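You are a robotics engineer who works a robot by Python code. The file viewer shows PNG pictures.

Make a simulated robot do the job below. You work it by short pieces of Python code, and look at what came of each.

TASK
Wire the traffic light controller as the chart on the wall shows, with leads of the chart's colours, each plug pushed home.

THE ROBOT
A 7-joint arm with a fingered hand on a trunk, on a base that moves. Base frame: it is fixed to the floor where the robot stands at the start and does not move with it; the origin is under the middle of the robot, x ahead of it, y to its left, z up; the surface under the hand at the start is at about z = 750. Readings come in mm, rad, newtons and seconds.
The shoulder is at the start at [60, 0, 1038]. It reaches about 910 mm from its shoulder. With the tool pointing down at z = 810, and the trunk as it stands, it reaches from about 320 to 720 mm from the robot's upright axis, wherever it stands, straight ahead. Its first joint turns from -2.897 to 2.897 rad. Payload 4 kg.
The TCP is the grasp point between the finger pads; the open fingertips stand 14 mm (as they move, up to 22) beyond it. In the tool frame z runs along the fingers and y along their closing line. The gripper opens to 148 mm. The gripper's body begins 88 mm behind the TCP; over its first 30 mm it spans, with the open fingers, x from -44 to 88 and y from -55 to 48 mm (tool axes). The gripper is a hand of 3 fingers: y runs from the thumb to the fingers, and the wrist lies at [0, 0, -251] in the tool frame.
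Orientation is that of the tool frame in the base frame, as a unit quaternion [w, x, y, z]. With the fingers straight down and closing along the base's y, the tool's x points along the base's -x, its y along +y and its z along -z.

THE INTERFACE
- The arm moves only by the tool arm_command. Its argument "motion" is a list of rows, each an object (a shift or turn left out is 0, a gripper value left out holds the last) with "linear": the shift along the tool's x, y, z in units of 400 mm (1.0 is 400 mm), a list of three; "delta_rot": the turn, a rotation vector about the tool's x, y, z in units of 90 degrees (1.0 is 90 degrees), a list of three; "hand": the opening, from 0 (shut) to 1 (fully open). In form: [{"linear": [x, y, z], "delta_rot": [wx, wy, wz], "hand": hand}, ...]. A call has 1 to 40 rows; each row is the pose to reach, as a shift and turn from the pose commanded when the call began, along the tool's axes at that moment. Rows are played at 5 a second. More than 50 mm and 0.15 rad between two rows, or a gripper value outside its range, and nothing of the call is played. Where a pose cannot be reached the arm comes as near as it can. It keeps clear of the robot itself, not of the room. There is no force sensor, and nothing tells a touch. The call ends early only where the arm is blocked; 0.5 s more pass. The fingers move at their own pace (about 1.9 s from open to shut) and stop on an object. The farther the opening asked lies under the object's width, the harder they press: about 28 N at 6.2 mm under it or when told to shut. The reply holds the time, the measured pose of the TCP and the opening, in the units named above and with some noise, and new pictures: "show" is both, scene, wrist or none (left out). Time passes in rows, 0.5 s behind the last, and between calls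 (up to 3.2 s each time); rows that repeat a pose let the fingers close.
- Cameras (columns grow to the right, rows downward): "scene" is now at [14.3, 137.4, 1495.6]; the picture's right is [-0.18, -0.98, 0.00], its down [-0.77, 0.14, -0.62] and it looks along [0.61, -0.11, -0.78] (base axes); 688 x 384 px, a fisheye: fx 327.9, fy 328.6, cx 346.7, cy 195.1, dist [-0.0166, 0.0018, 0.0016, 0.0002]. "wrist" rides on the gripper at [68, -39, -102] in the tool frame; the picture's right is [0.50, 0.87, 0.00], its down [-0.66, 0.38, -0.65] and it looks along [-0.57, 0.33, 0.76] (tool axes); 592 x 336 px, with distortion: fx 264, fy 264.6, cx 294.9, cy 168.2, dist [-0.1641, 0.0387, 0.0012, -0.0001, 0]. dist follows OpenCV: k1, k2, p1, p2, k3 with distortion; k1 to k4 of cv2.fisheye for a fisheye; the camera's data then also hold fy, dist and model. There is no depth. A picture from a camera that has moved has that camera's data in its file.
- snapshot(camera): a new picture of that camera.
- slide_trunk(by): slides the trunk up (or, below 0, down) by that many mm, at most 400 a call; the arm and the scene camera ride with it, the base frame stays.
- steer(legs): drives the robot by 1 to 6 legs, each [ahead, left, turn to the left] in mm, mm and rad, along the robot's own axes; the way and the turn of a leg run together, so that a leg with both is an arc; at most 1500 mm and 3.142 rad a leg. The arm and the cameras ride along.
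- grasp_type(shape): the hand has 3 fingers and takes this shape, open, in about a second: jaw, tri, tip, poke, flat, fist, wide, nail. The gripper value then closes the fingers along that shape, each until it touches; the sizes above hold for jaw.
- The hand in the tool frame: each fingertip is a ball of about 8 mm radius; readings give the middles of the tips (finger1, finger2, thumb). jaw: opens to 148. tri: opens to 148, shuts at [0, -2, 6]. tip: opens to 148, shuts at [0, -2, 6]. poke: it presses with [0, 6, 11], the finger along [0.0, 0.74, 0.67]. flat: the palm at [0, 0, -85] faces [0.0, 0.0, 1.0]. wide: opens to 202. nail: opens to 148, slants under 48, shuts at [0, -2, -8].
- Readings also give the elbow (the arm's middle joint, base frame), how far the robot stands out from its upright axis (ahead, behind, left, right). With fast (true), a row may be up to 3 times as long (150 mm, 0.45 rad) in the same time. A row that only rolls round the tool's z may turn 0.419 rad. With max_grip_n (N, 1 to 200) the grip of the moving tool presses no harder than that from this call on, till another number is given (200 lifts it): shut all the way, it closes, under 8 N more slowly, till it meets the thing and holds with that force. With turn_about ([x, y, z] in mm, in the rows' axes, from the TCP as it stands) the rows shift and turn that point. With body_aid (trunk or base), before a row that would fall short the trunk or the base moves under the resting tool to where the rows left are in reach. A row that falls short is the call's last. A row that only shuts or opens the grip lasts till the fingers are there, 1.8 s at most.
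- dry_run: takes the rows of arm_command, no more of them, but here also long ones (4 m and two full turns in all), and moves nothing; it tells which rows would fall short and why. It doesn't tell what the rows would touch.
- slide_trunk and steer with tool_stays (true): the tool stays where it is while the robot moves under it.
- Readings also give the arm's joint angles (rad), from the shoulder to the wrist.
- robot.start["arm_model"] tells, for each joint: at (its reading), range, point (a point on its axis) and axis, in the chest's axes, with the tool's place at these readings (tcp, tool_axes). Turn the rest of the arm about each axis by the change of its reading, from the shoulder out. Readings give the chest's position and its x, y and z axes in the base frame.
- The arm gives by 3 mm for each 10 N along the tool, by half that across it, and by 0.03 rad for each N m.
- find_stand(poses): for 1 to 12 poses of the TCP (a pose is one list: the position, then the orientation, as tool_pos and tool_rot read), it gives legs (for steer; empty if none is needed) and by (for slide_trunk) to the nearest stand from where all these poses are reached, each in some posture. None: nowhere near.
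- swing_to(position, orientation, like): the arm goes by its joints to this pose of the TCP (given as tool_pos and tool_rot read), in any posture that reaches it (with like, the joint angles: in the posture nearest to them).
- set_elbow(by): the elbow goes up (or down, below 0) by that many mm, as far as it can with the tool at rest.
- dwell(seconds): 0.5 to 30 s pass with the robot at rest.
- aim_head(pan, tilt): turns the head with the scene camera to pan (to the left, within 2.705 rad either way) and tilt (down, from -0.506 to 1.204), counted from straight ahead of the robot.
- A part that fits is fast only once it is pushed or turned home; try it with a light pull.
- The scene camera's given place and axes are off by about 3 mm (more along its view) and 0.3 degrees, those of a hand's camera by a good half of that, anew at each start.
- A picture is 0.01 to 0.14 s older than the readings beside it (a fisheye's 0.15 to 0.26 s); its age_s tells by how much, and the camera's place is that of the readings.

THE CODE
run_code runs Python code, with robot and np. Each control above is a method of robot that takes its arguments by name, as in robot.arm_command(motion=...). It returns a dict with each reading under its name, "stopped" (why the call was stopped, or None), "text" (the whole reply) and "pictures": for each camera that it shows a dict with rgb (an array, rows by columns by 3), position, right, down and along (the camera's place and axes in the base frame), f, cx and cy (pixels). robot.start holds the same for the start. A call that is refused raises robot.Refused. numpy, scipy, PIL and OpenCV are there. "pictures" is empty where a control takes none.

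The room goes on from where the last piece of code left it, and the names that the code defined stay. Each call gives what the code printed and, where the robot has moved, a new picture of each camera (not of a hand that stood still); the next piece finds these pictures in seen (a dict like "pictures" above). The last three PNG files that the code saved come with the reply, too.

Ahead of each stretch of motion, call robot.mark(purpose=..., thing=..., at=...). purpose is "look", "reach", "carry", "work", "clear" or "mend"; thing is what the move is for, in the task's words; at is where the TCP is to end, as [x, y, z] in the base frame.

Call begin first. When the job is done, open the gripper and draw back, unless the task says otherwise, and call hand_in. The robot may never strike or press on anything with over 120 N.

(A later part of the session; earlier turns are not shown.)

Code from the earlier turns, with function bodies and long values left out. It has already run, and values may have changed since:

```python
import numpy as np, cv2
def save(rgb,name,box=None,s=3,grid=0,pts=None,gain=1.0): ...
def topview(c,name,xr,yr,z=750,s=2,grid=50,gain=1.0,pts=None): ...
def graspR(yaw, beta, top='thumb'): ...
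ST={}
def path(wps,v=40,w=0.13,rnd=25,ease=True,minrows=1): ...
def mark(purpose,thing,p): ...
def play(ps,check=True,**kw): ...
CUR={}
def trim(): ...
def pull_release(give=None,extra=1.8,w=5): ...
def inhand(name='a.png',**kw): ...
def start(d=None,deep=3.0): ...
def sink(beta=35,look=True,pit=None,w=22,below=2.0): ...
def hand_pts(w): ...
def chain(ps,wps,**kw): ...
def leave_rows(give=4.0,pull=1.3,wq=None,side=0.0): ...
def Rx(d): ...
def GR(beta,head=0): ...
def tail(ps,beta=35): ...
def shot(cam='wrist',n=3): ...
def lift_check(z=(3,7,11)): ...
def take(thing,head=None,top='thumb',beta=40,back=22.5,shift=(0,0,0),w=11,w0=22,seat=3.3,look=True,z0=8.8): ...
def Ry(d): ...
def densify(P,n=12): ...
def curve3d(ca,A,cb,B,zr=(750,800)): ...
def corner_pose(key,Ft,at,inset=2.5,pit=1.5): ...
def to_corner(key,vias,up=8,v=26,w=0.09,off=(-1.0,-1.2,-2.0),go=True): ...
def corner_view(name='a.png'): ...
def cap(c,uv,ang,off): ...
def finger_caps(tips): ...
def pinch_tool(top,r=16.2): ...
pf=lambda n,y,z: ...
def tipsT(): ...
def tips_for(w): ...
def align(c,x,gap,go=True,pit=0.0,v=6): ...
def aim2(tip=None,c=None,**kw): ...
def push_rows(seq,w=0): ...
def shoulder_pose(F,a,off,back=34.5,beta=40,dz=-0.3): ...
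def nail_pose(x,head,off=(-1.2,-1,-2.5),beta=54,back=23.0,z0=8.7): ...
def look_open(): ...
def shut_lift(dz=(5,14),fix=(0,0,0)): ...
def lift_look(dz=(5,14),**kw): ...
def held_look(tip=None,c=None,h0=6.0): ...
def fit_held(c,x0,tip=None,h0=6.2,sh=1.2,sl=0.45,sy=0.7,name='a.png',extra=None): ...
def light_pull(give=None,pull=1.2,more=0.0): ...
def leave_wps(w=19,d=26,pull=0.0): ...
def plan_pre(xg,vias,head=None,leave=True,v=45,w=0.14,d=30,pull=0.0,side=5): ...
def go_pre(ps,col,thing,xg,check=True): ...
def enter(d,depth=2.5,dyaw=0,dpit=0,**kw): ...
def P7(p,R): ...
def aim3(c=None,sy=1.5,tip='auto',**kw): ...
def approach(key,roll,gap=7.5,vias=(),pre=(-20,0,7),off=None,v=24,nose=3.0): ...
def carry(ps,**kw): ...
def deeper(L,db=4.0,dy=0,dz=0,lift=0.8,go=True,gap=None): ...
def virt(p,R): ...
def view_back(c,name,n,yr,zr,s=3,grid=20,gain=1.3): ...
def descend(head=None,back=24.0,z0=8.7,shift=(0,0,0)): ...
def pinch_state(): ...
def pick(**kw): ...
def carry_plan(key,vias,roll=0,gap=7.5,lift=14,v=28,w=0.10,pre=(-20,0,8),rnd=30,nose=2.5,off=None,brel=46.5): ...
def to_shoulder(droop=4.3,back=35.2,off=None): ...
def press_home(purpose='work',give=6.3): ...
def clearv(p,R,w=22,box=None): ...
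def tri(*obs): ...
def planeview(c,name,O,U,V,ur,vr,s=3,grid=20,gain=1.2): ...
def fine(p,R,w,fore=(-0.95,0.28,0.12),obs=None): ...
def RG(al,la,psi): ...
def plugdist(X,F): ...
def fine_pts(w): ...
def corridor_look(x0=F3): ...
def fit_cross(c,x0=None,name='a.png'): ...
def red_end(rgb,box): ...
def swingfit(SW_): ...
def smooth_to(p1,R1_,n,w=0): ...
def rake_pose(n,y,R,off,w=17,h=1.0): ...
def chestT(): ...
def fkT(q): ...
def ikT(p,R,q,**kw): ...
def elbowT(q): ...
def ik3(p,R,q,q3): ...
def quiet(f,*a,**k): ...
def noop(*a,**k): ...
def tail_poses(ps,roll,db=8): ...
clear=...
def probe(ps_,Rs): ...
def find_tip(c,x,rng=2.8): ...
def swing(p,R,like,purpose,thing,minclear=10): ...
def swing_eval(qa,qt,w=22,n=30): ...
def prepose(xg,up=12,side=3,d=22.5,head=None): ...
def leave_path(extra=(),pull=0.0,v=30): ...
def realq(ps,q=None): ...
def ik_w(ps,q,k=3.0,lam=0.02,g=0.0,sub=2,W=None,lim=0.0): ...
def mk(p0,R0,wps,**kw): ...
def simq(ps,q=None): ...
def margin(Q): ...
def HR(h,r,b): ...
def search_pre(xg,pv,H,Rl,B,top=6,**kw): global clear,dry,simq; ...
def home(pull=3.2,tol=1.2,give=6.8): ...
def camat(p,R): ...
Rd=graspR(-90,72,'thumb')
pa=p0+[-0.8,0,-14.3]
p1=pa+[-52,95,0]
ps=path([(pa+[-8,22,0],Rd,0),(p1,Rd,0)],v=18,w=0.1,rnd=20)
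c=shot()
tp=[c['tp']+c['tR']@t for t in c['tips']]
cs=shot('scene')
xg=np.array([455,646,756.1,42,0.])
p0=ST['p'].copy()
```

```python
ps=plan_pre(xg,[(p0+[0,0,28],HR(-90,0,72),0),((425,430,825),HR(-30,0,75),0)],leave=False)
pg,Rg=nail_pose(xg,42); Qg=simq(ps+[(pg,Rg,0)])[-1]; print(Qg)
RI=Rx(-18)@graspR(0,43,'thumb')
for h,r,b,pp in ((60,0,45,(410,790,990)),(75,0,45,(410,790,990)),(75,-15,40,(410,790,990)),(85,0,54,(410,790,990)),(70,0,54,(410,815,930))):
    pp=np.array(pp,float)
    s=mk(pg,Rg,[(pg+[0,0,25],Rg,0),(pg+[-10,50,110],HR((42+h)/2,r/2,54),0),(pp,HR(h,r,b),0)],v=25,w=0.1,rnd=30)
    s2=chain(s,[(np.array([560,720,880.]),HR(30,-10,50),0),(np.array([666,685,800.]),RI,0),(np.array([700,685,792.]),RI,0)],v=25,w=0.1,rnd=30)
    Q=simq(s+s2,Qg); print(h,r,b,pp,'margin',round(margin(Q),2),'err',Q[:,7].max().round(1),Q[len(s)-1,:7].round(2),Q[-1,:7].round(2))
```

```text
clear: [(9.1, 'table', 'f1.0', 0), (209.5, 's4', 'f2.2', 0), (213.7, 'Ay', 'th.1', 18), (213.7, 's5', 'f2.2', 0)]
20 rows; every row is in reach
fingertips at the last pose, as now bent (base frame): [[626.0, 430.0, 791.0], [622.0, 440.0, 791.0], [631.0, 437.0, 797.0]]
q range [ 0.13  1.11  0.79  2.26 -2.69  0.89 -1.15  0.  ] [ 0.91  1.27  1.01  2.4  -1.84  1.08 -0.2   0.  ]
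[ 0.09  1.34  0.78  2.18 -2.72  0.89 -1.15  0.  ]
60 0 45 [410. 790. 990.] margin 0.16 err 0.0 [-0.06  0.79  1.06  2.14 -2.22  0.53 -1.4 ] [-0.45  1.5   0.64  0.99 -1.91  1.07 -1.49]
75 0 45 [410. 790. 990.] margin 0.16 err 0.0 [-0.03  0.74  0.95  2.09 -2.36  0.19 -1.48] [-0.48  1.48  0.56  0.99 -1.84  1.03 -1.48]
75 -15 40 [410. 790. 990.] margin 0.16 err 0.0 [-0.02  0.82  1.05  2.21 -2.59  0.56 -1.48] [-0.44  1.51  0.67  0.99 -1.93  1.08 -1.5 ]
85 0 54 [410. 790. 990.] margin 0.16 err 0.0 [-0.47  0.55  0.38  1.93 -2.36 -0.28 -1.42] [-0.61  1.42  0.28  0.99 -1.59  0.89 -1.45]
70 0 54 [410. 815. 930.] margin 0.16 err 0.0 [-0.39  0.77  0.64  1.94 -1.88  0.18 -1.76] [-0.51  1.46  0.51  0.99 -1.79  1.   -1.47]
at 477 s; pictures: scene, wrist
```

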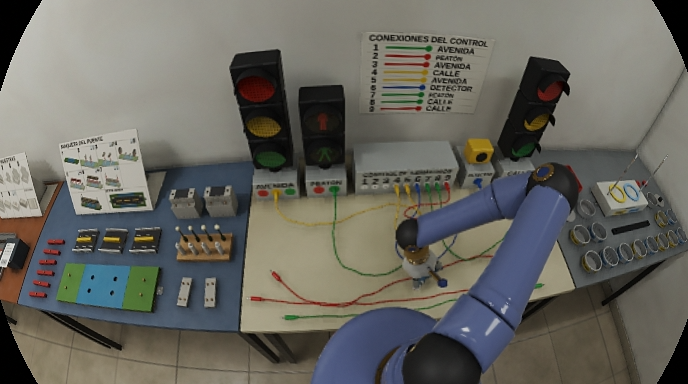

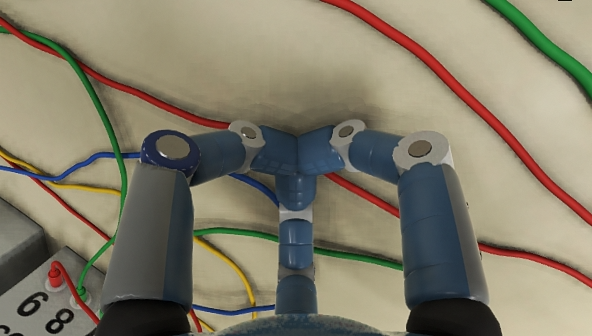

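```python
ps=[(p0+[0,0,8],ST['R'],0)]+ps[1:] if ps[0][0][2]-p0[2]<14 else [(p0+[0,0,8],ST['R'],0)]+ps
print([p.round(0).tolist() for p,R,w in ps[:4]]); CUR['nl']=0
_=go_pre(ps,'red','red lead',xg)
cs=shot('scene'); topview(cs,'t.png',(270,760),(-320,780),z=754,s=1.4)
```

```text
[[409.0, 217.0, 759.0], [410.0, 227.0, 779.0], [412.0, 253.0, 787.0], [414.0, 281.0, 793.0]]
t=481.3 rows=20 p=[442.74 627.28 786.1 ] err=[ 0.47 -0.45 -0.71] rot=[-0.04  0.29 -0.08] w=21.1 tips=[[16.3, 9.0, -8.4], [-17.1, 9.6, -7.6], [0.9, -18.7, -7.7]] q=[0.138, 1.262, 0.817, 2.267, -2.676, 0.88, -1.159]
cam pose - cmd [ 1.1  -0.14 -0.59] [-0.    0.28  0.14]
plug [453.01 644.64 756.12  41.98  -0.07   0.09] sd [0.12 0.26 0.39 0.47 0.69 0.11] n [46, 13, 5, 18] rms 0.38
at 481 s; pictures: scene, wrist, a.png, t.png
```

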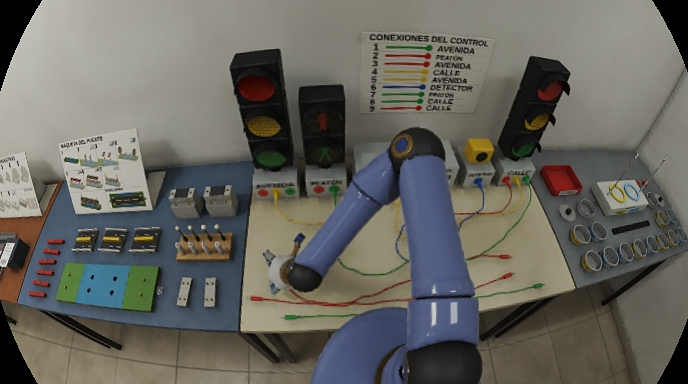

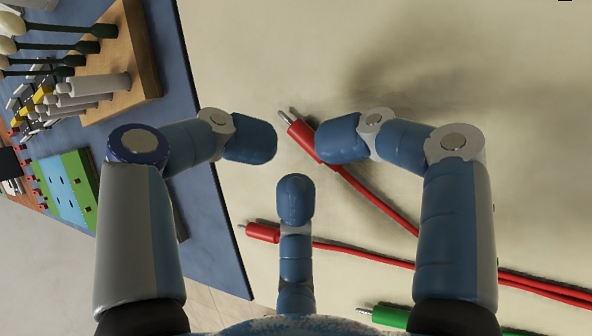

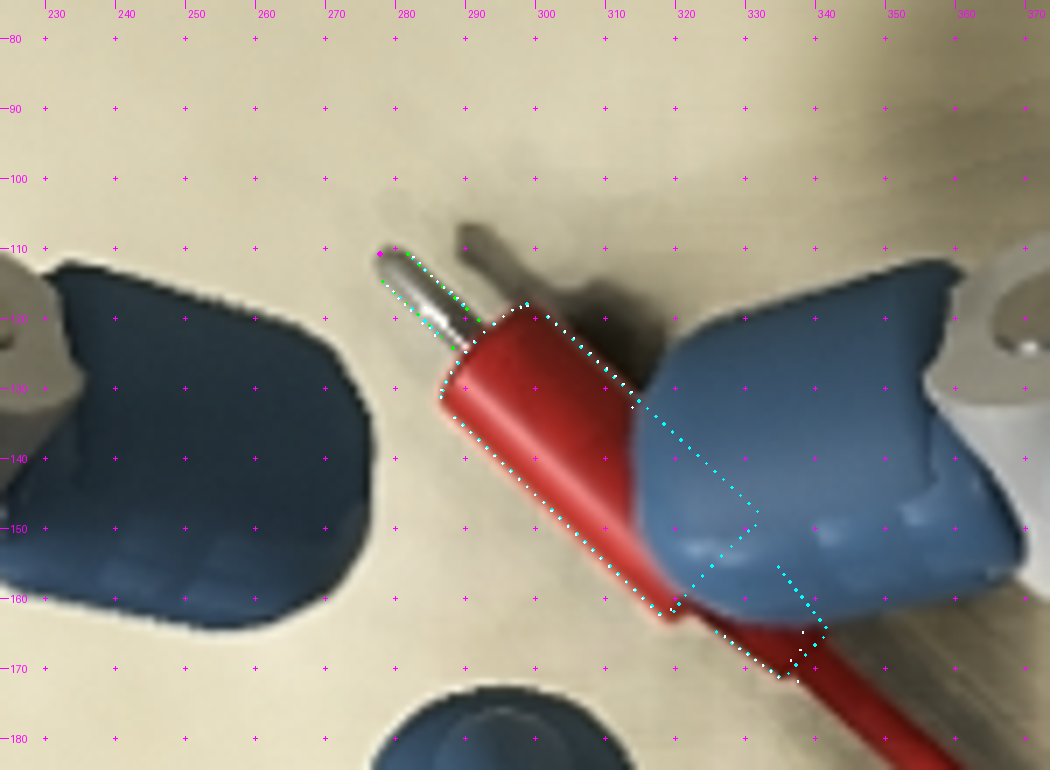

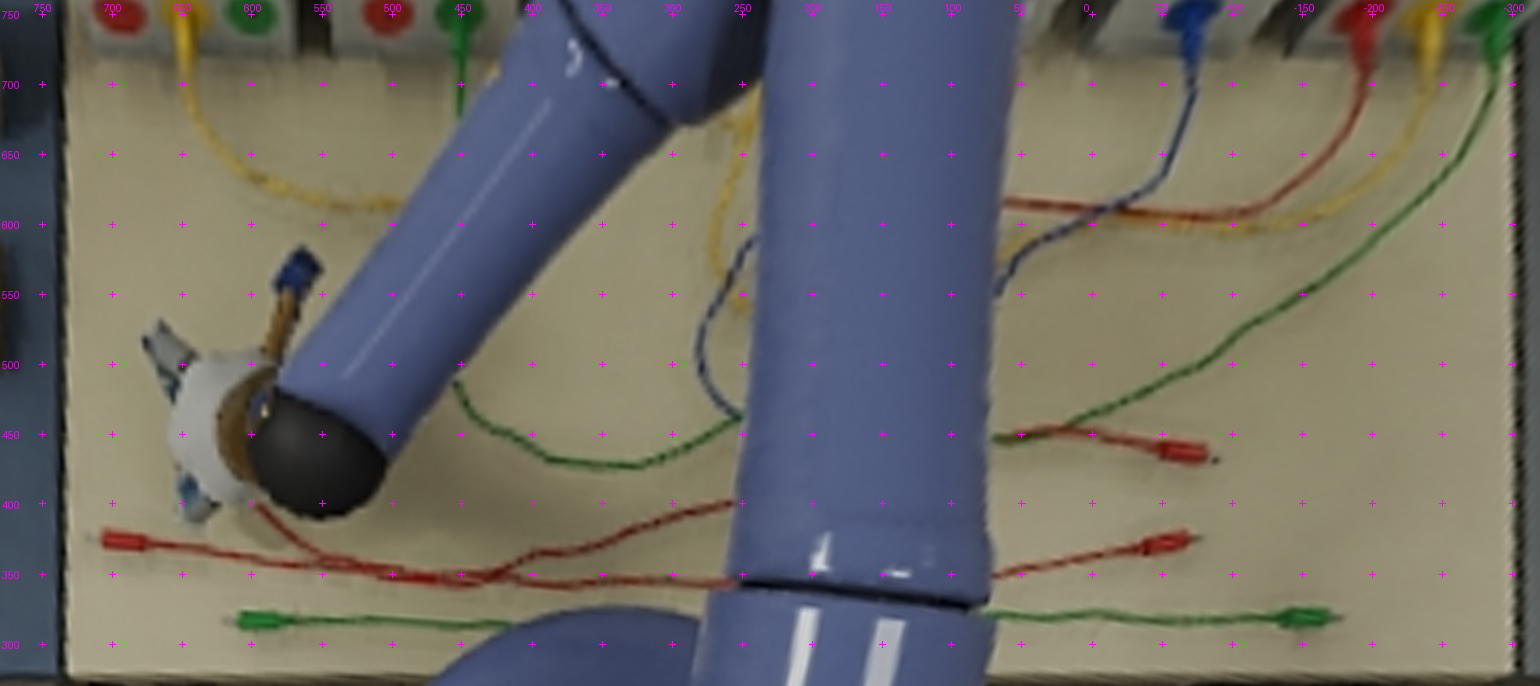

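```python
x=pick(); print(x)
```

```text
clear: [(210.3, 'Ay', 'th.1', 0), (233.0, 'Pg', 'cam', 0)]
t=482.7 rows=5 p=[443.88 636.11 759.6 ] err=[ 0.16 -1.3   1.85] rot=[-0.03 -0.12  0.06] w=21.3 tips=[[16.3, 9.0, -8.4], [-16.6, 9.3, -8.7], [0.9, -18.7, -7.7]] q=[0.096, 1.344, 0.778, 2.201, -2.728, 0.902, -1.147]
cam pose - cmd [ 1.06 -0.67  0.67] [ 0.12 -0.05 -0.01]
plug [453.45 644.79 756.24  41.13   0.14   0.11] sd [0.14 0.33 0.5  0.45 0.67 0.1 ] n [57, 7, 15, 9] rms 0.45
  tip behind front 23.8 offset [ 11.07 -12.69   3.71] dist 17.2
  tip behind front 24.7 offset [-10.57  12.09   3.81] dist 16.5
  tip behind front 1.2 offset [ 0.7  -0.88 19.43] dist 19.5
pinch: back 24.3 left -0.4 height 9.8
nominal pinch 24.1 -0.5 9.3
t=483.4 rows=1 p=[441.58 637.72 756.4 ] err=[-1.91  0.   -0.15] rot=[-0.03 -0.12  0.06] w=10.7 tips=[[11.2, 6.2, -9.0], [-13.2, 5.8, -8.0], [-0.3, -13.4, -7.8]] q=[0.094, 1.347, 0.778, 2.203, -2.73, 0.908, -1.145]
cam pose - cmd [-0.89  0.12  2.66] [ 0.12 -0.08  0.08]
plug [452.33 647.6  756.48  41.06   0.67   0.1 ] sd [0.21 0.42 0.64 1.21 1.92 0.13] n [41, 4, 10, 9] rms 0.43
  tip behind front 23.8 offset [ 8.06 -9.37  6.61] dist 14.0
  tip behind front 23.3 offset [-7.97  9.04  6.05] dist 13.5
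  tip behind front 7.3 offset [ 0.23 -0.57 17.02] dist 17.0
t=484.5 rows=2 p=[443.11 636.15 771.  ] err=[-0.38 -1.57 -0.75] rot=[-0.06 -0.23  0.03] w=9.4 tips=[[12.4, 4.3, -8.6], [-13.2, 5.8, -8.0], [-0.4, -10.8, -9.6]] q=[0.098, 1.306, 0.796, 2.225, -2.698, 0.899, -1.145]
cam pose - cmd [ 0.36 -1.19 -0.35] [ 0.05 -0.14  0.1 ]
plug [453.65 646.54 769.06  42.31  -3.25   0.04] sd [0.19 0.33 0.54 0.53 0.86 0.12] n [38, 5, 12, 12] rms 0.5
held: back 23.3 lat 0.5 up -4.7 yaw 0.2 pitch -3.4 tip in tool [ -0.92 -20.73  19.02]
[453.65 646.54 769.06  42.31  -3.25   0.04]
at 484 s; pictures: scene, wrist, b.png, a.png
```

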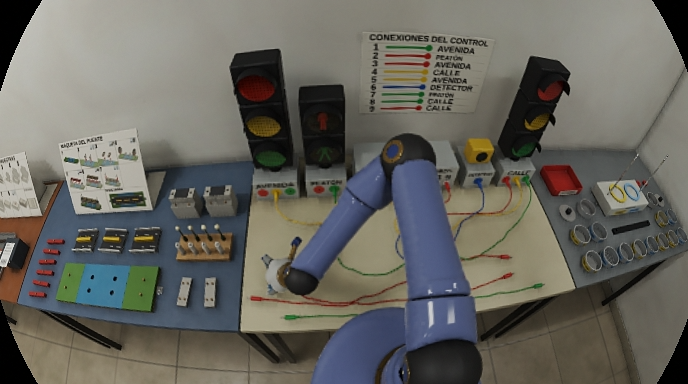

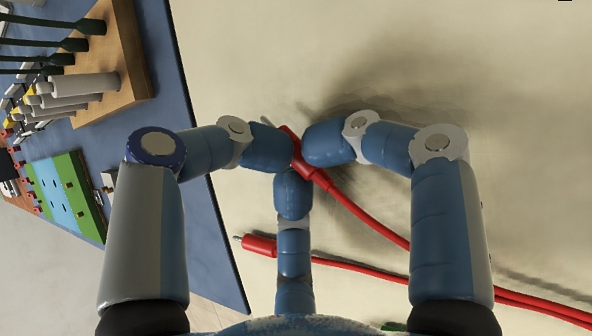

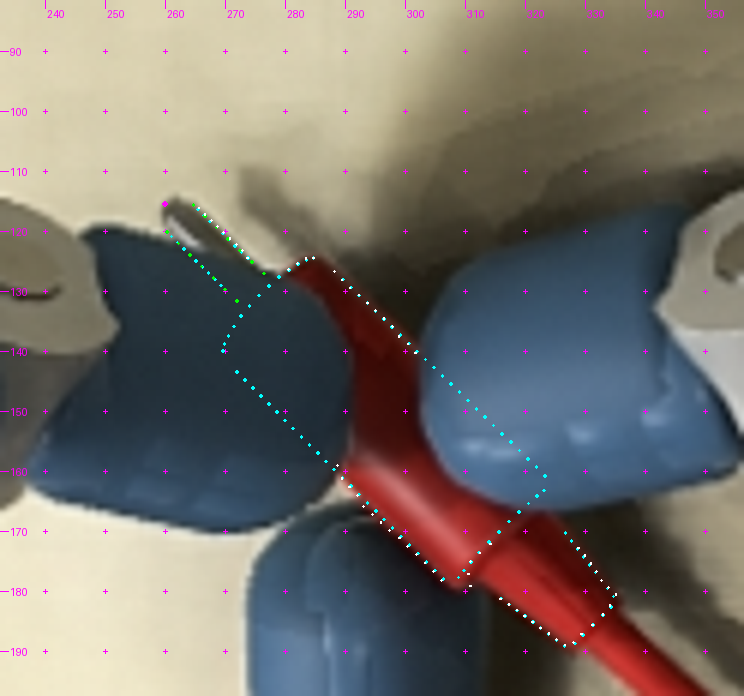

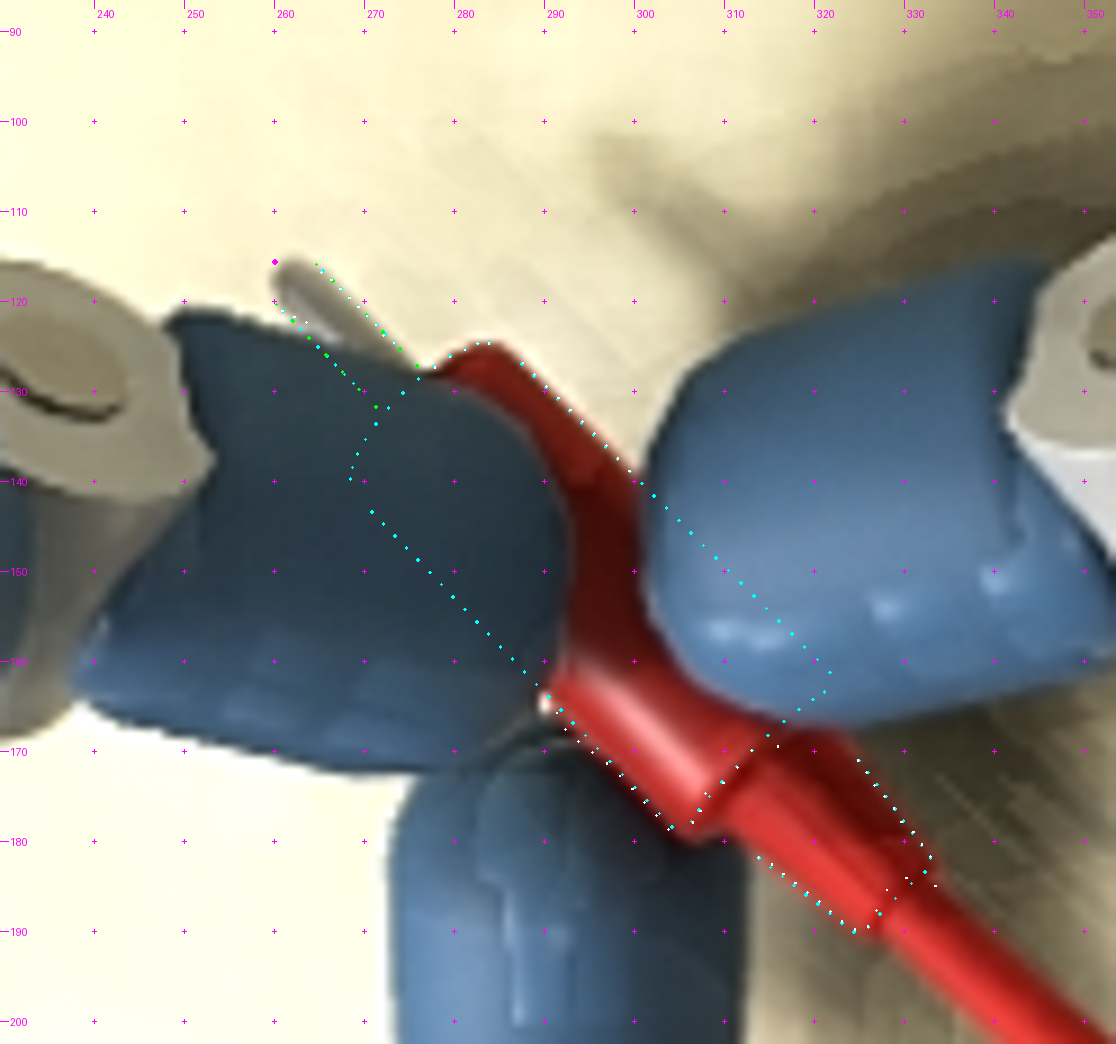

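```python
p0,R0=ST['p'].copy(),ST['R']
ps=path([(p0+[0,0,14],R0,0),(np.array([425,680,835.]),HR(62,0,50),0),(np.array([405,745,910.]),HR(80,0,45),0)],v=20,w=0.09,rnd=30)
s2=chain(ps,[(np.array([395,805,1000.]),HR(85,0,42),0)],v=20,w=0.09); Q=simq(ps+s2); print(margin(Q),Q[len(ps)-1],Q[-1])
mark('work','red lead out of the green loop',ps[-1][0]); play(ps,max_grip_n=10)
x=held_look()
cs=shot('scene'); topview(cs,'t.png',(270,760),(-320,780),z=754,s=1.4)
```

```text
0.08524499243268924 [ 0.11  0.98  0.95  2.18 -2.78  0.27 -1.4   0.  ] [ 0.    0.77  0.98  2.05 -2.66  0.05 -1.35  0.  ]
t=487.4 rows=12 p=[404.08 745.6  910.3 ] err=[-0.92  0.6   0.3 ] rot=[-0.18 -0.27  0.15] w=8.4 tips=[[11.3, 5.2, -8.0], [-13.2, 5.8, -8.0], [0.1, -10.6, -7.8]] q=[0.168, 1.068, 1.035, 2.176, -2.536, 0.326, -1.705]
cam pose - cmd [-0.77 -0.6  -0.97] [-0.23 -0.09  0.19]
plug [405.3  759.03 908.76  80.53   4.63   0.16] sd [0.42 0.27 0.7  0.64 1.06 0.11] n [39, 4, 11, 10] rms 0.55
held: back 23.9 lat 0.6 up -4.0 yaw 0.3 pitch -4.2 tip in tool [ -1.52 -20.87  19.5 ]
at 488 s; pictures: scene, wrist, a.png, t.png
```

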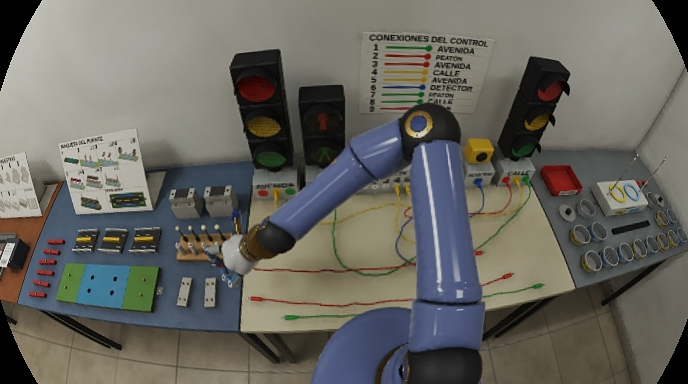

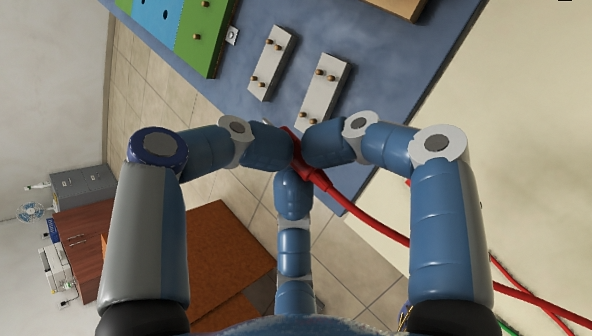

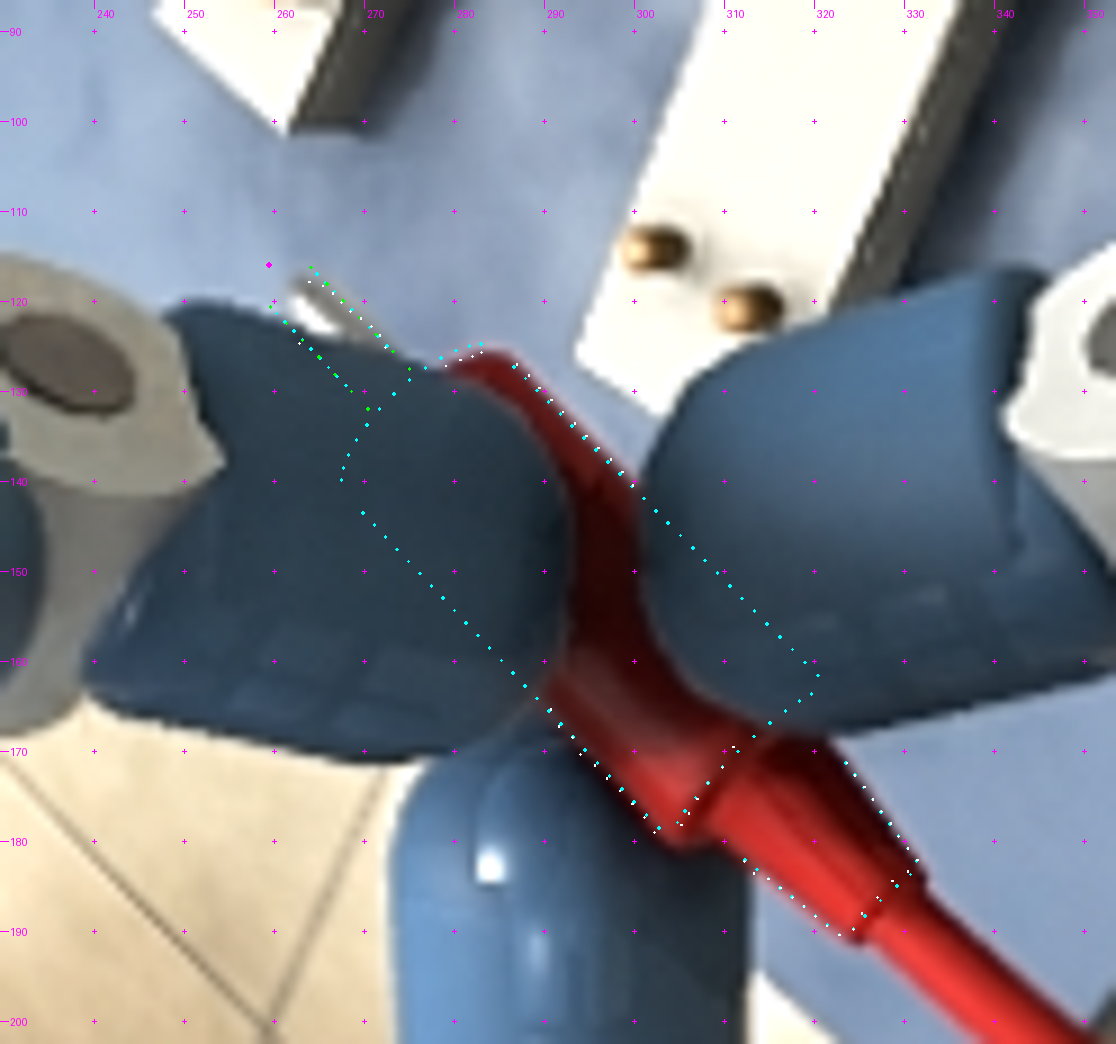

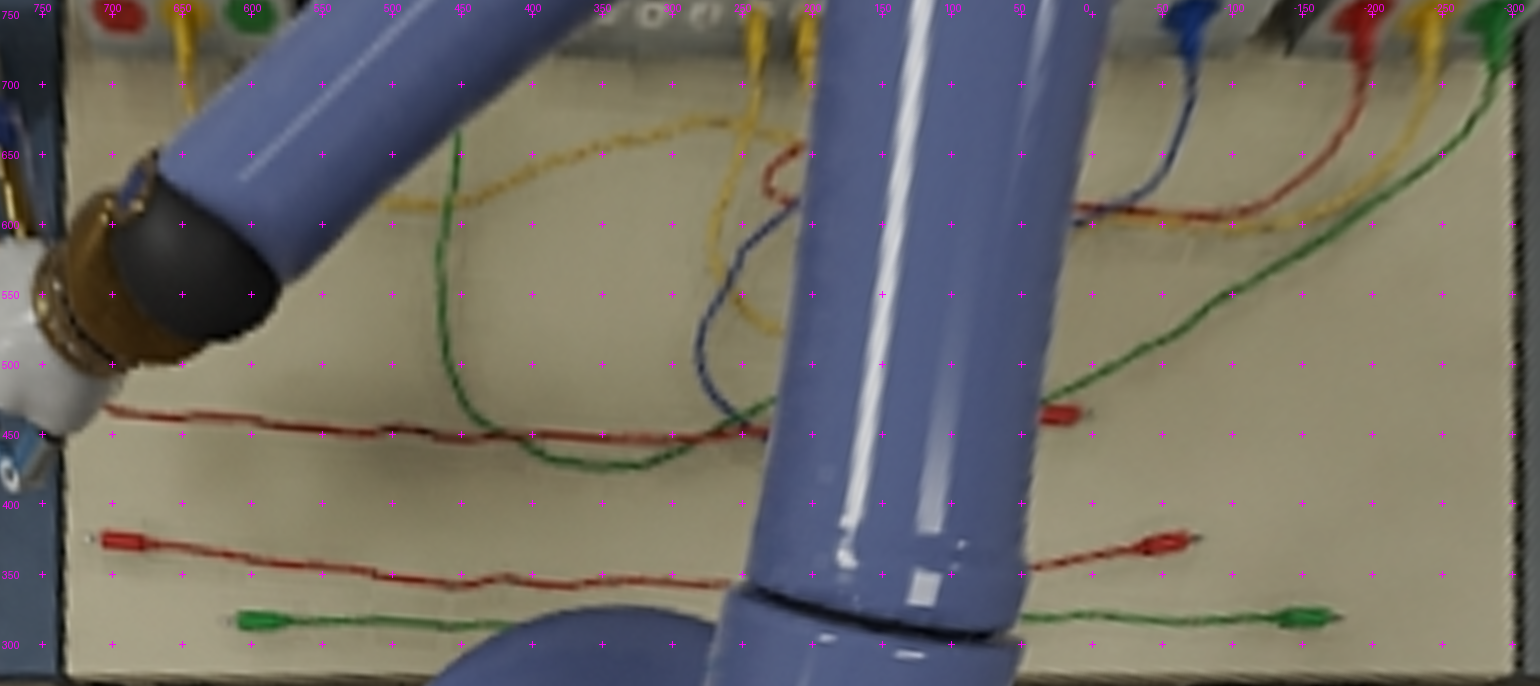

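```python
for h,r,b in ((85,0,42),(90,0,54),(95,0,54),(90,0,60),(100,0,58),(90,10,54),(90,-10,56)):
    s=path([(np.array([390,818,985.]),HR(h,r,b),0)],v=14,w=0.07); 
    s2=chain(s,[(np.array([560,725,880.]),HR(35,-10,52),0),(np.array([666,685,800.]),RI,0),(np.array([700,685,792.]),RI,0)],v=25,w=0.1,rnd=30)
    Q=simq(s+s2); print(h,r,b,round(margin(Q),2),Q[len(s)-1].round(2),Q[-1].round(2))
```

```text
85 0 42 0.33 [-0.02  0.86  1.01  2.03 -2.36  0.12 -1.69  0.  ] [-0.45  1.49  0.63  0.99 -1.9   1.06 -1.49  0.  ]
90 0 54 0.34 [-0.56  0.59  0.34  1.87 -2.36 -0.32 -1.44  0.  ] [-0.64  1.41  0.21  0.99 -1.53  0.85 -1.45  0.  ]
95 0 54 0.34 [-0.52  0.62  0.38  1.83 -2.44 -0.38 -1.47  0.  ] [-0.65  1.41  0.2   0.99 -1.52  0.84 -1.45  0.  ]
90 0 60 0.34 [-0.79  0.58  0.1   1.79 -2.47 -0.45 -1.25  0.  ] [-0.76  1.4  -0.04  0.99 -1.29  0.73 -1.48  0.  ]
100 0 58 0.31 [-0.61  0.62  0.28  1.75 -2.55 -0.51 -1.4   0.  ] [-0.72  1.4   0.04  0.99 -1.37  0.77 -1.47  0.  ]
90 10 54 0.34 [-0.49  0.66  0.38  1.77 -2.44 -0.5  -1.32  0.  ] [-0.71  1.4   0.07  0.99 -1.4   0.78 -1.46  0.  ]
90 -10 56 0.34 [-0.76  0.53  0.18  1.94 -2.22 -0.18 -1.58  0.  ] [-0.6   1.42  0.29  0.99 -1.61  0.89 -1.45  0.  ]
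at 488 s; pictures: none, as the robot has not moved
```

```python
ps=path([(np.array([390,818,985.]),HR(90,0,54),0)],v=13,w=0.06)
mark('work','red lead out of the green loop',ps[-1][0]); play(ps)
x=held_look()
cs=shot('scene'); topview(cs,'t.png',(270,760),(-320,780),z=754,s=1.4)
```

```text
t=490.3 rows=11 p=[390.61 818.73 984.1 ] err=[ 0.61  0.73 -0.9 ] rot=[-0.09 -0.21 -0.18] w=8.3 tips=[[12.1, 6.9, -8.2], [-11.9, 6.1, -9.1], [0.1, -9.8, -8.8]] q=[-0.585, 0.585, 0.319, 1.871, -2.33, -0.319, -1.466]
cam pose - cmd [ 0.2  -0.71 -0.57] [-0.02 -0.02  0.01]
plug [389.2  830.68 982.4   90.56  -4.38   0.03] sd [0.43 0.22 0.69 0.63 1.03 0.11] n [40, 4, 12, 12] rms 0.61
held: back 24.1 lat 0.8 up -3.4 yaw 0.6 pitch -4.4 tip in tool [ -1.14 -20.31  18.58]
at 492 s; pictures: scene, wrist, a.png, t.png
```

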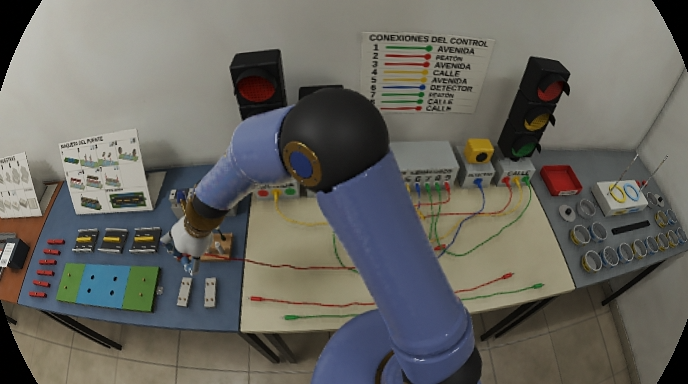

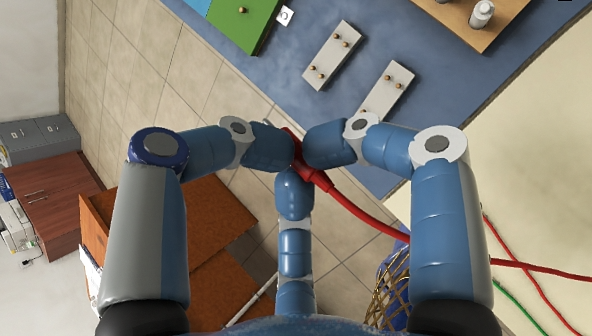

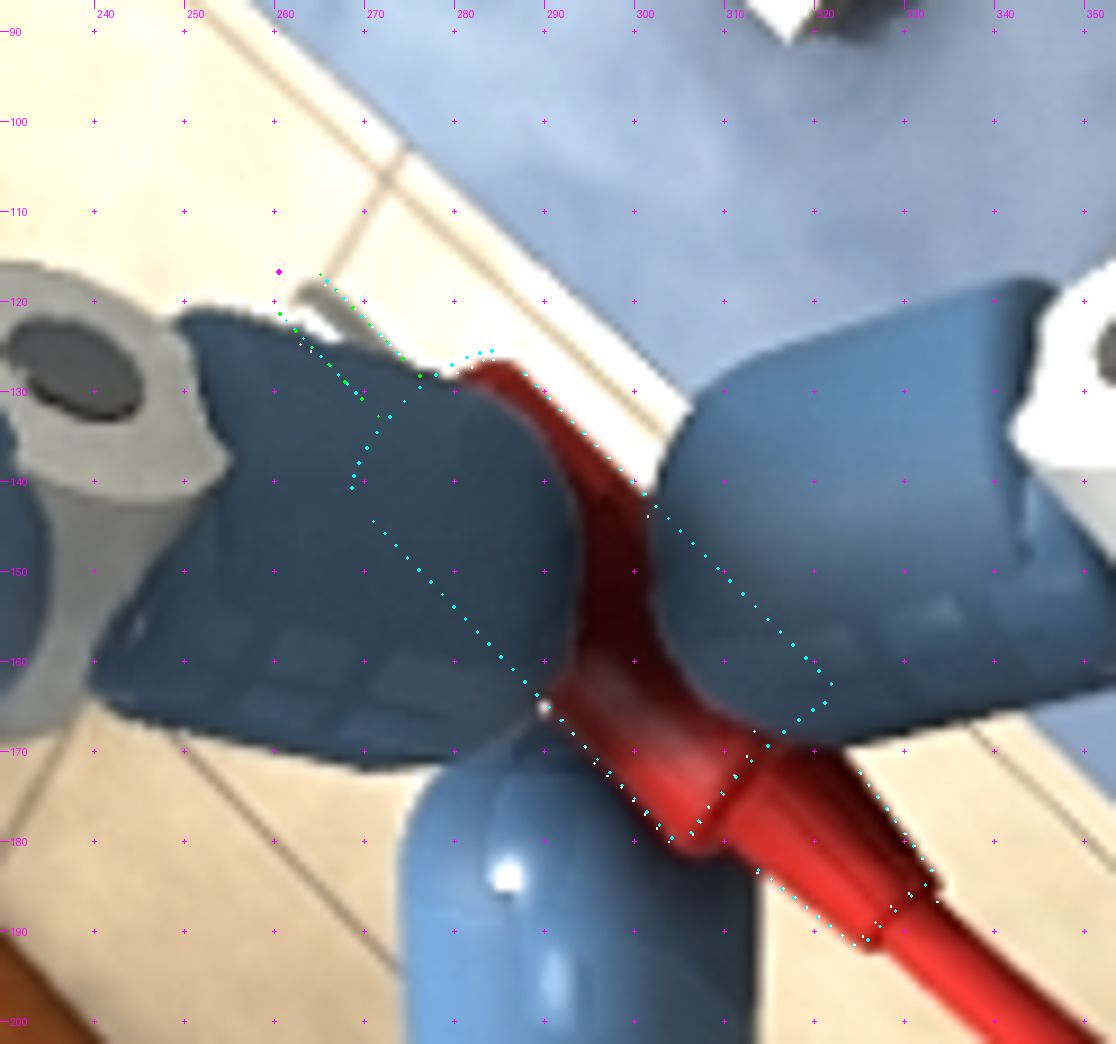

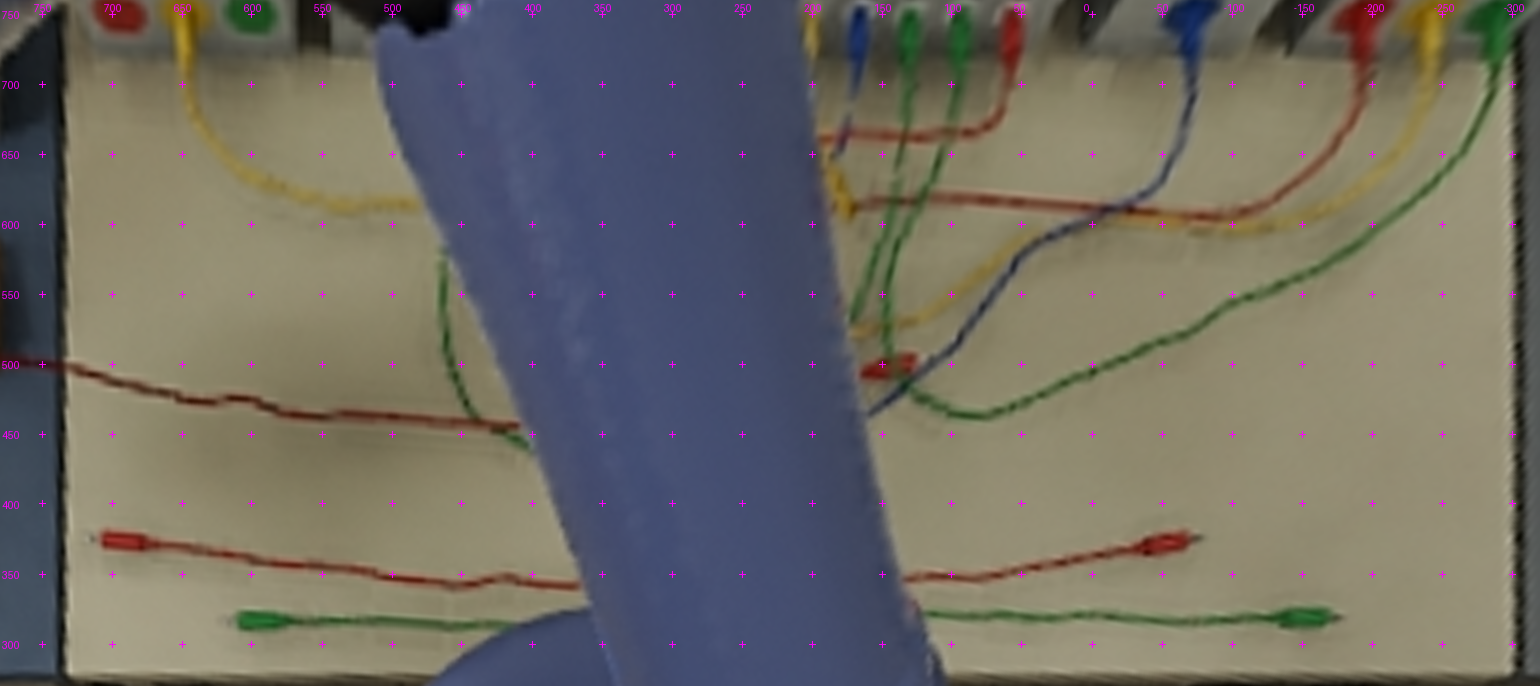

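```python
cs=shot('scene',n=12); save(cs['rgb'],'s.png',box=(415,225,475,270),s=18,gain=1.3)
```

```text
at 492 s; pictures: s.png
```

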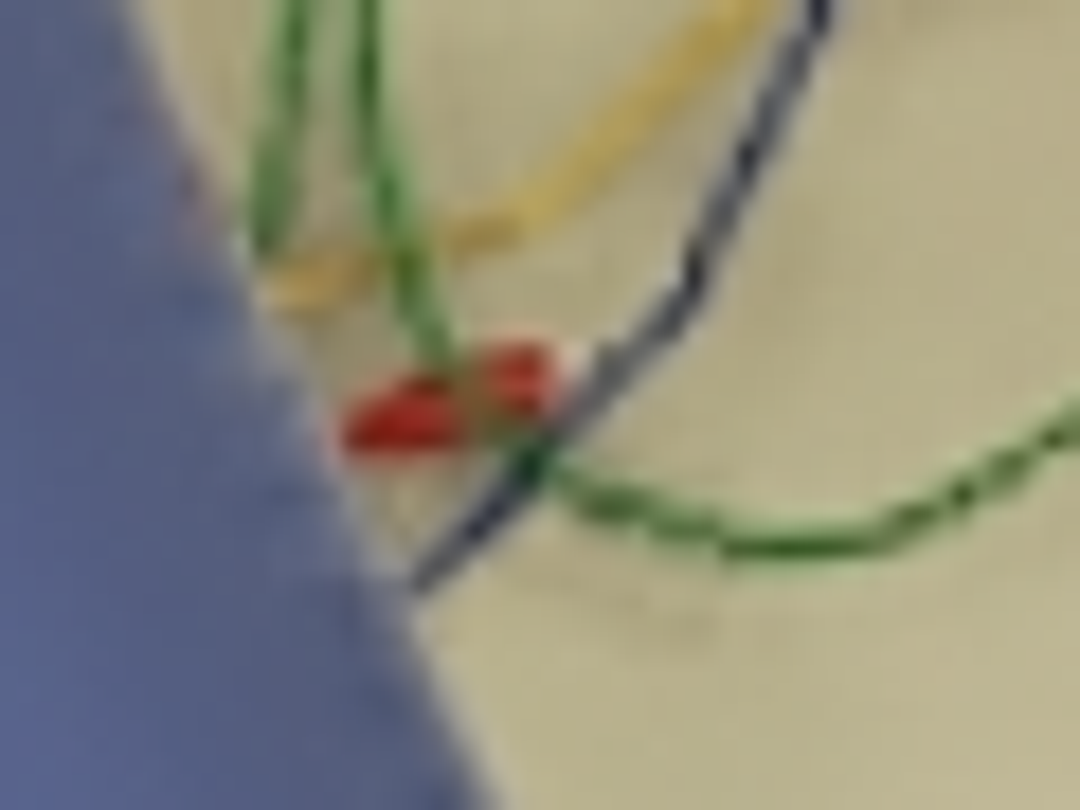

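```python
R3I=Rx(-27)@graspR(0,43,'thumb')
for h,b in ((90,48),(90,54),(85,42),(80,48)):
  s=path([(np.array([465,900,1200.]),HR(h,0,b),0)],v=20,w=0.07)
  for b2,b3 in ((52,52),(58,62)):
    s2=chain(s,[(np.array([500,690,1130.]),HR(65,0,b2),0),(np.array([590,450,935.]),HR(25,-15,b3),0),(np.array([666,285,800.]),R3I,0),(np.array([700,285,792.]),R3I,0)],v=30,w=0.1,rnd=40)
    Q=simq(s+s2); print(h,b,b2,b3,len(s),len(s2),round(margin(Q),2),Q[:,7].max().round(1),np.abs(np.diff(Q[:,:7],axis=0)).max().round(2),Q[len(s)-1,:7].round(2),Q[-1,:7].round(2))
clear(s+s2)
```

```text
90 48 52 52 15 29 0.27 0.0 0.33 [-0.76  0.6   0.07  1.13 -2.59 -0.91 -0.97] [ 0.31  1.21  0.43  1.8  -2.57  0.93 -1.15]
90 48 58 62 15 29 0.16 0.0 0.11 [-0.76  0.6   0.07  1.13 -2.59 -0.91 -0.97] [-0.25  1.16 -0.24  1.8  -2.63  0.64 -0.49]
90 54 52 52 15 29 0.19 0.0 0.4 [-0.83  0.66 -0.    0.98 -2.68 -1.05 -0.86] [ 0.33  1.22  0.45  1.8  -2.58  0.94 -1.17]
90 54 58 62 15 29 0.18 0.0 0.14 [-0.83  0.66 -0.    0.98 -2.68 -1.05 -0.86] [-0.24  1.15 -0.22  1.8  -2.62  0.65 -0.51]
85 42 52 52 15 29 0.27 0.0 0.29 [-0.72  0.52  0.13  1.32 -2.48 -0.71 -1.04] [ 0.3   1.2   0.41  1.8  -2.57  0.92 -1.13]
85 42 58 62 15 29 0.15 0.0 0.11 [-0.72  0.52  0.13  1.32 -2.48 -0.71 -1.04] [-0.26  1.16 -0.25  1.8  -2.64  0.63 -0.47]
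80 48 52 52 15 29 0.25 0.0 0.42 [-0.86  0.54 -0.03  1.24 -2.62 -0.78 -0.8 ] [ 0.34  1.22  0.46  1.8  -2.58  0.94 -1.18]
80 48 58 62 15 29 0.19 0.0 0.11 [-0.86  0.54 -0.03  1.24 -2.62 -0.78 -0.8 ] [-0.23  1.15 -0.21  1.8  -2.62  0.65 -0.52]
clear: [(4.0, 'CTL', 'th.1', 43), (9.3, 's4', 'f1.0', 43), (34.2, 's5', 'f1.1', 43), (66.6, 's6', 'f1.1', 43)]
at 492 s; pictures: none, as the robot has not moved
```

```python
ps=path([(np.array([465,900,1200.]),HR(88,0,46),0)],v=18,w=0.07)
mark('work','red lead out of the green loop',ps[-1][0]); play(ps)
x=held_look()
cs=shot('scene'); topview(cs,'t.png',(270,760),(-320,780),z=754,s=1.4)
```

```text
t=495.9 rows=16 p=[ 465.91  898.93 1201.1 ] err=[ 0.91 -1.07  1.1 ] rot=[-0.19  0.05 -0.24] w=8.3 tips=[[12.1, 6.9, -8.2], [-11.7, 6.8, -9.1], [0.1, -9.8, -8.8]] q=[-0.768, 0.571, 0.063, 1.197, -2.546, -0.841, -0.984]
cam pose - cmd [0.67 0.12 0.02] [-0.1   0.1  -0.15]
plug [ 465.27  913.71 1199.87   88.33    3.65    0.07] sd [0.44 0.24 0.7  0.63 1.05 0.11] n [40, 4, 12, 10] rms 0.61
held: back 24.4 lat 0.8 up -3.2 yaw 0.5 pitch -4.2 tip in tool [ -1.03 -20.36  18.56]
at 499 s; pictures: scene, wrist, a.png, t.png
```

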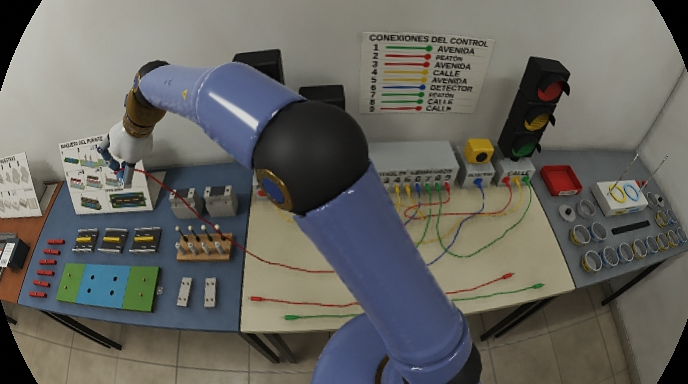

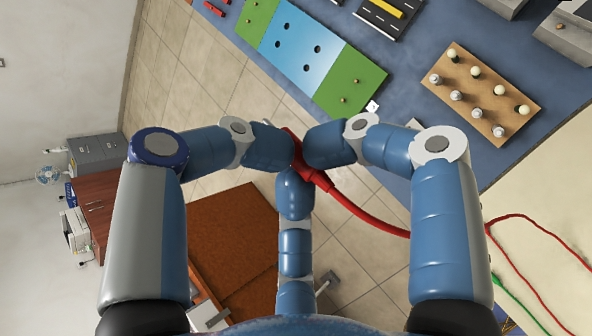

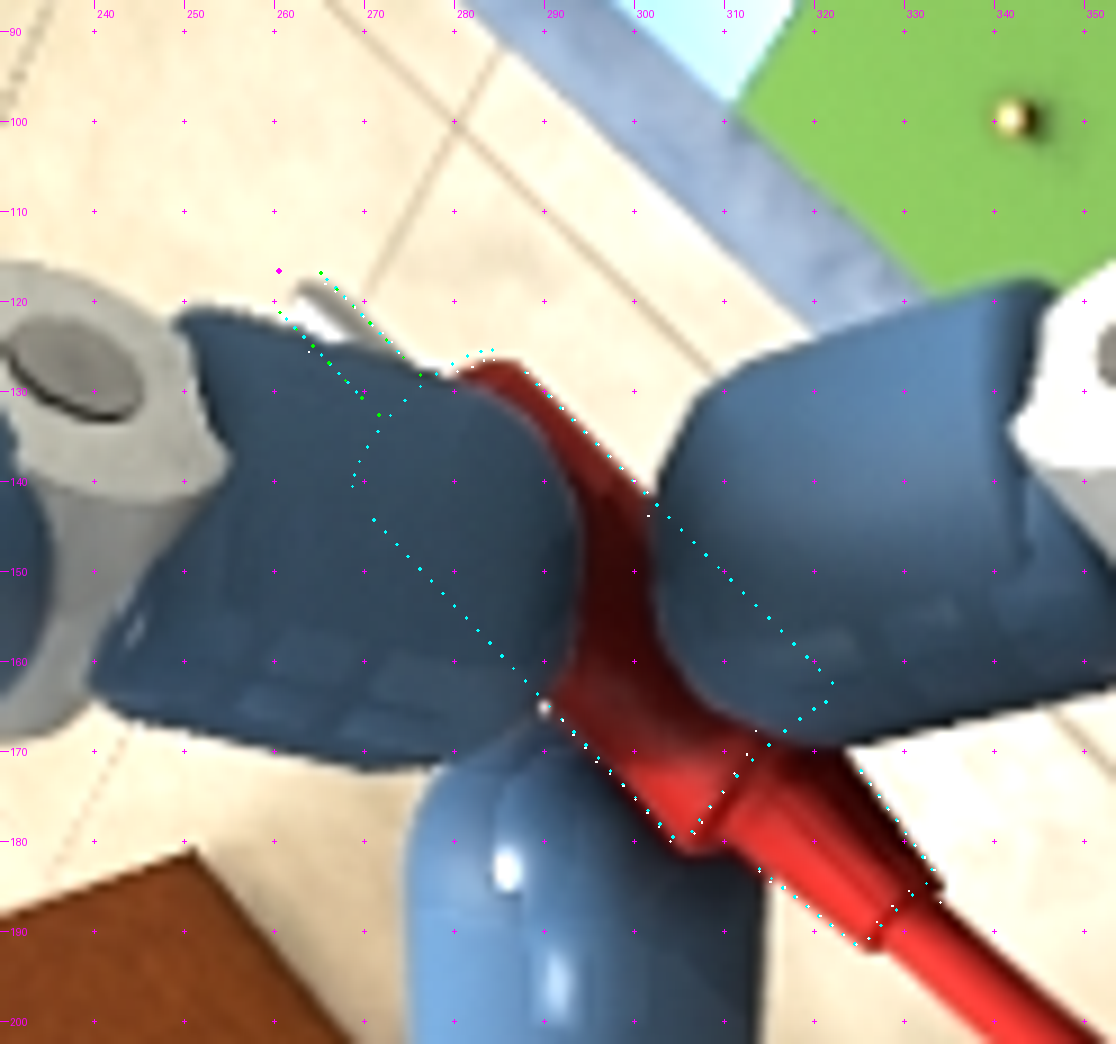

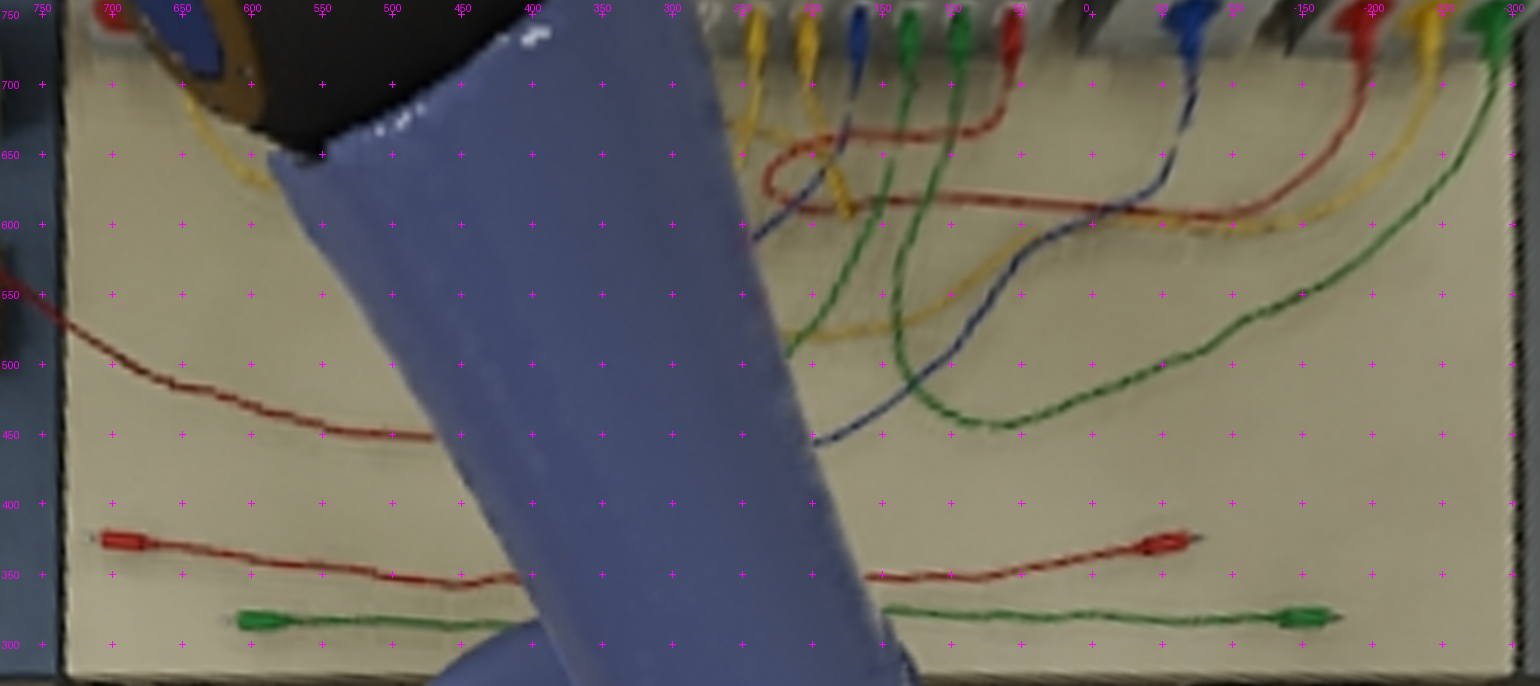

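```python
for pp,h,b in (((470,950,1285),88,28),((480,955,1280),88,30),((490,950,1280),85,26)):
  s=path([(np.array(pp,float),HR(h,0,b),0)],v=16,w=0.06)
  for b2,b3 in ((50,58),(58,62)):
    s2=chain(s,[(np.array([520,720,1240.]),HR(65,0,b2),0),(np.array([590,480,990.]),HR(25,-15,b3),0),(np.array([666,285,800.]),R3I,0),(np.array([700,285,792.]),R3I,0)],v=30,w=0.1,rnd=40)
    Q=simq(s+s2); print(pp,h,b,b2,b3,len(s),len(s2),round(margin(Q),2),Q[:,7].max().round(1),np.abs(np.diff(Q[:,:7],axis=0)).max().round(2),Q[len(s)-1,:7].round(2),Q[-1,:7].round(2))
clear(s+s2[:-6])
```

```text
(470, 950, 1285) 88 28 50 58 9 33 0.0 0.0 0.09 [-0.68  0.59  0.21  1.11 -2.32 -0.71 -1.15] [-0.4   1.2  -0.41  1.8  -2.71  0.57 -0.26]
(470, 950, 1285) 88 28 58 62 9 33 0.0 0.0 0.1 [-0.68  0.59  0.21  1.11 -2.32 -0.71 -1.15] [-0.39  1.2  -0.41  1.8  -2.71  0.57 -0.26]
(480, 955, 1280) 88 30 50 58 9 33 0.0 0.0 0.09 [-0.71  0.64  0.17  1.01 -2.38 -0.77 -1.08] [-0.4   1.2  -0.41  1.8  -2.71  0.57 -0.26]
(480, 955, 1280) 88 30 58 62 9 33 0.0 0.0 0.1 [-0.71  0.64  0.17  1.01 -2.38 -0.77 -1.08] [-0.4   1.2  -0.41  1.8  -2.71  0.57 -0.26]
(490, 950, 1280) 85 26 50 58 9 33 0.0 0.0 0.09 [-0.65  0.6   0.23  1.13 -2.27 -0.64 -1.18] [-0.4   1.2  -0.41  1.8  -2.71  0.57 -0.26]
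(490, 950, 1280) 85 26 58 62 9 33 0.0 0.0 0.1 [-0.65  0.6   0.23  1.13 -2.27 -0.64 -1.18] [-0.4   1.2  -0.41  1.8  -2.71  0.57 -0.26]
clear: [(74.9, 'CTL', 'th.1', 35), (84.1, 'hPEA', 'th.2', 35), (97.6, 'PEA', 'th.1', 35), (111.7, 'Pg', 'f2.1', 35)]
at 499 s; pictures: none, as the robot has not moved
```

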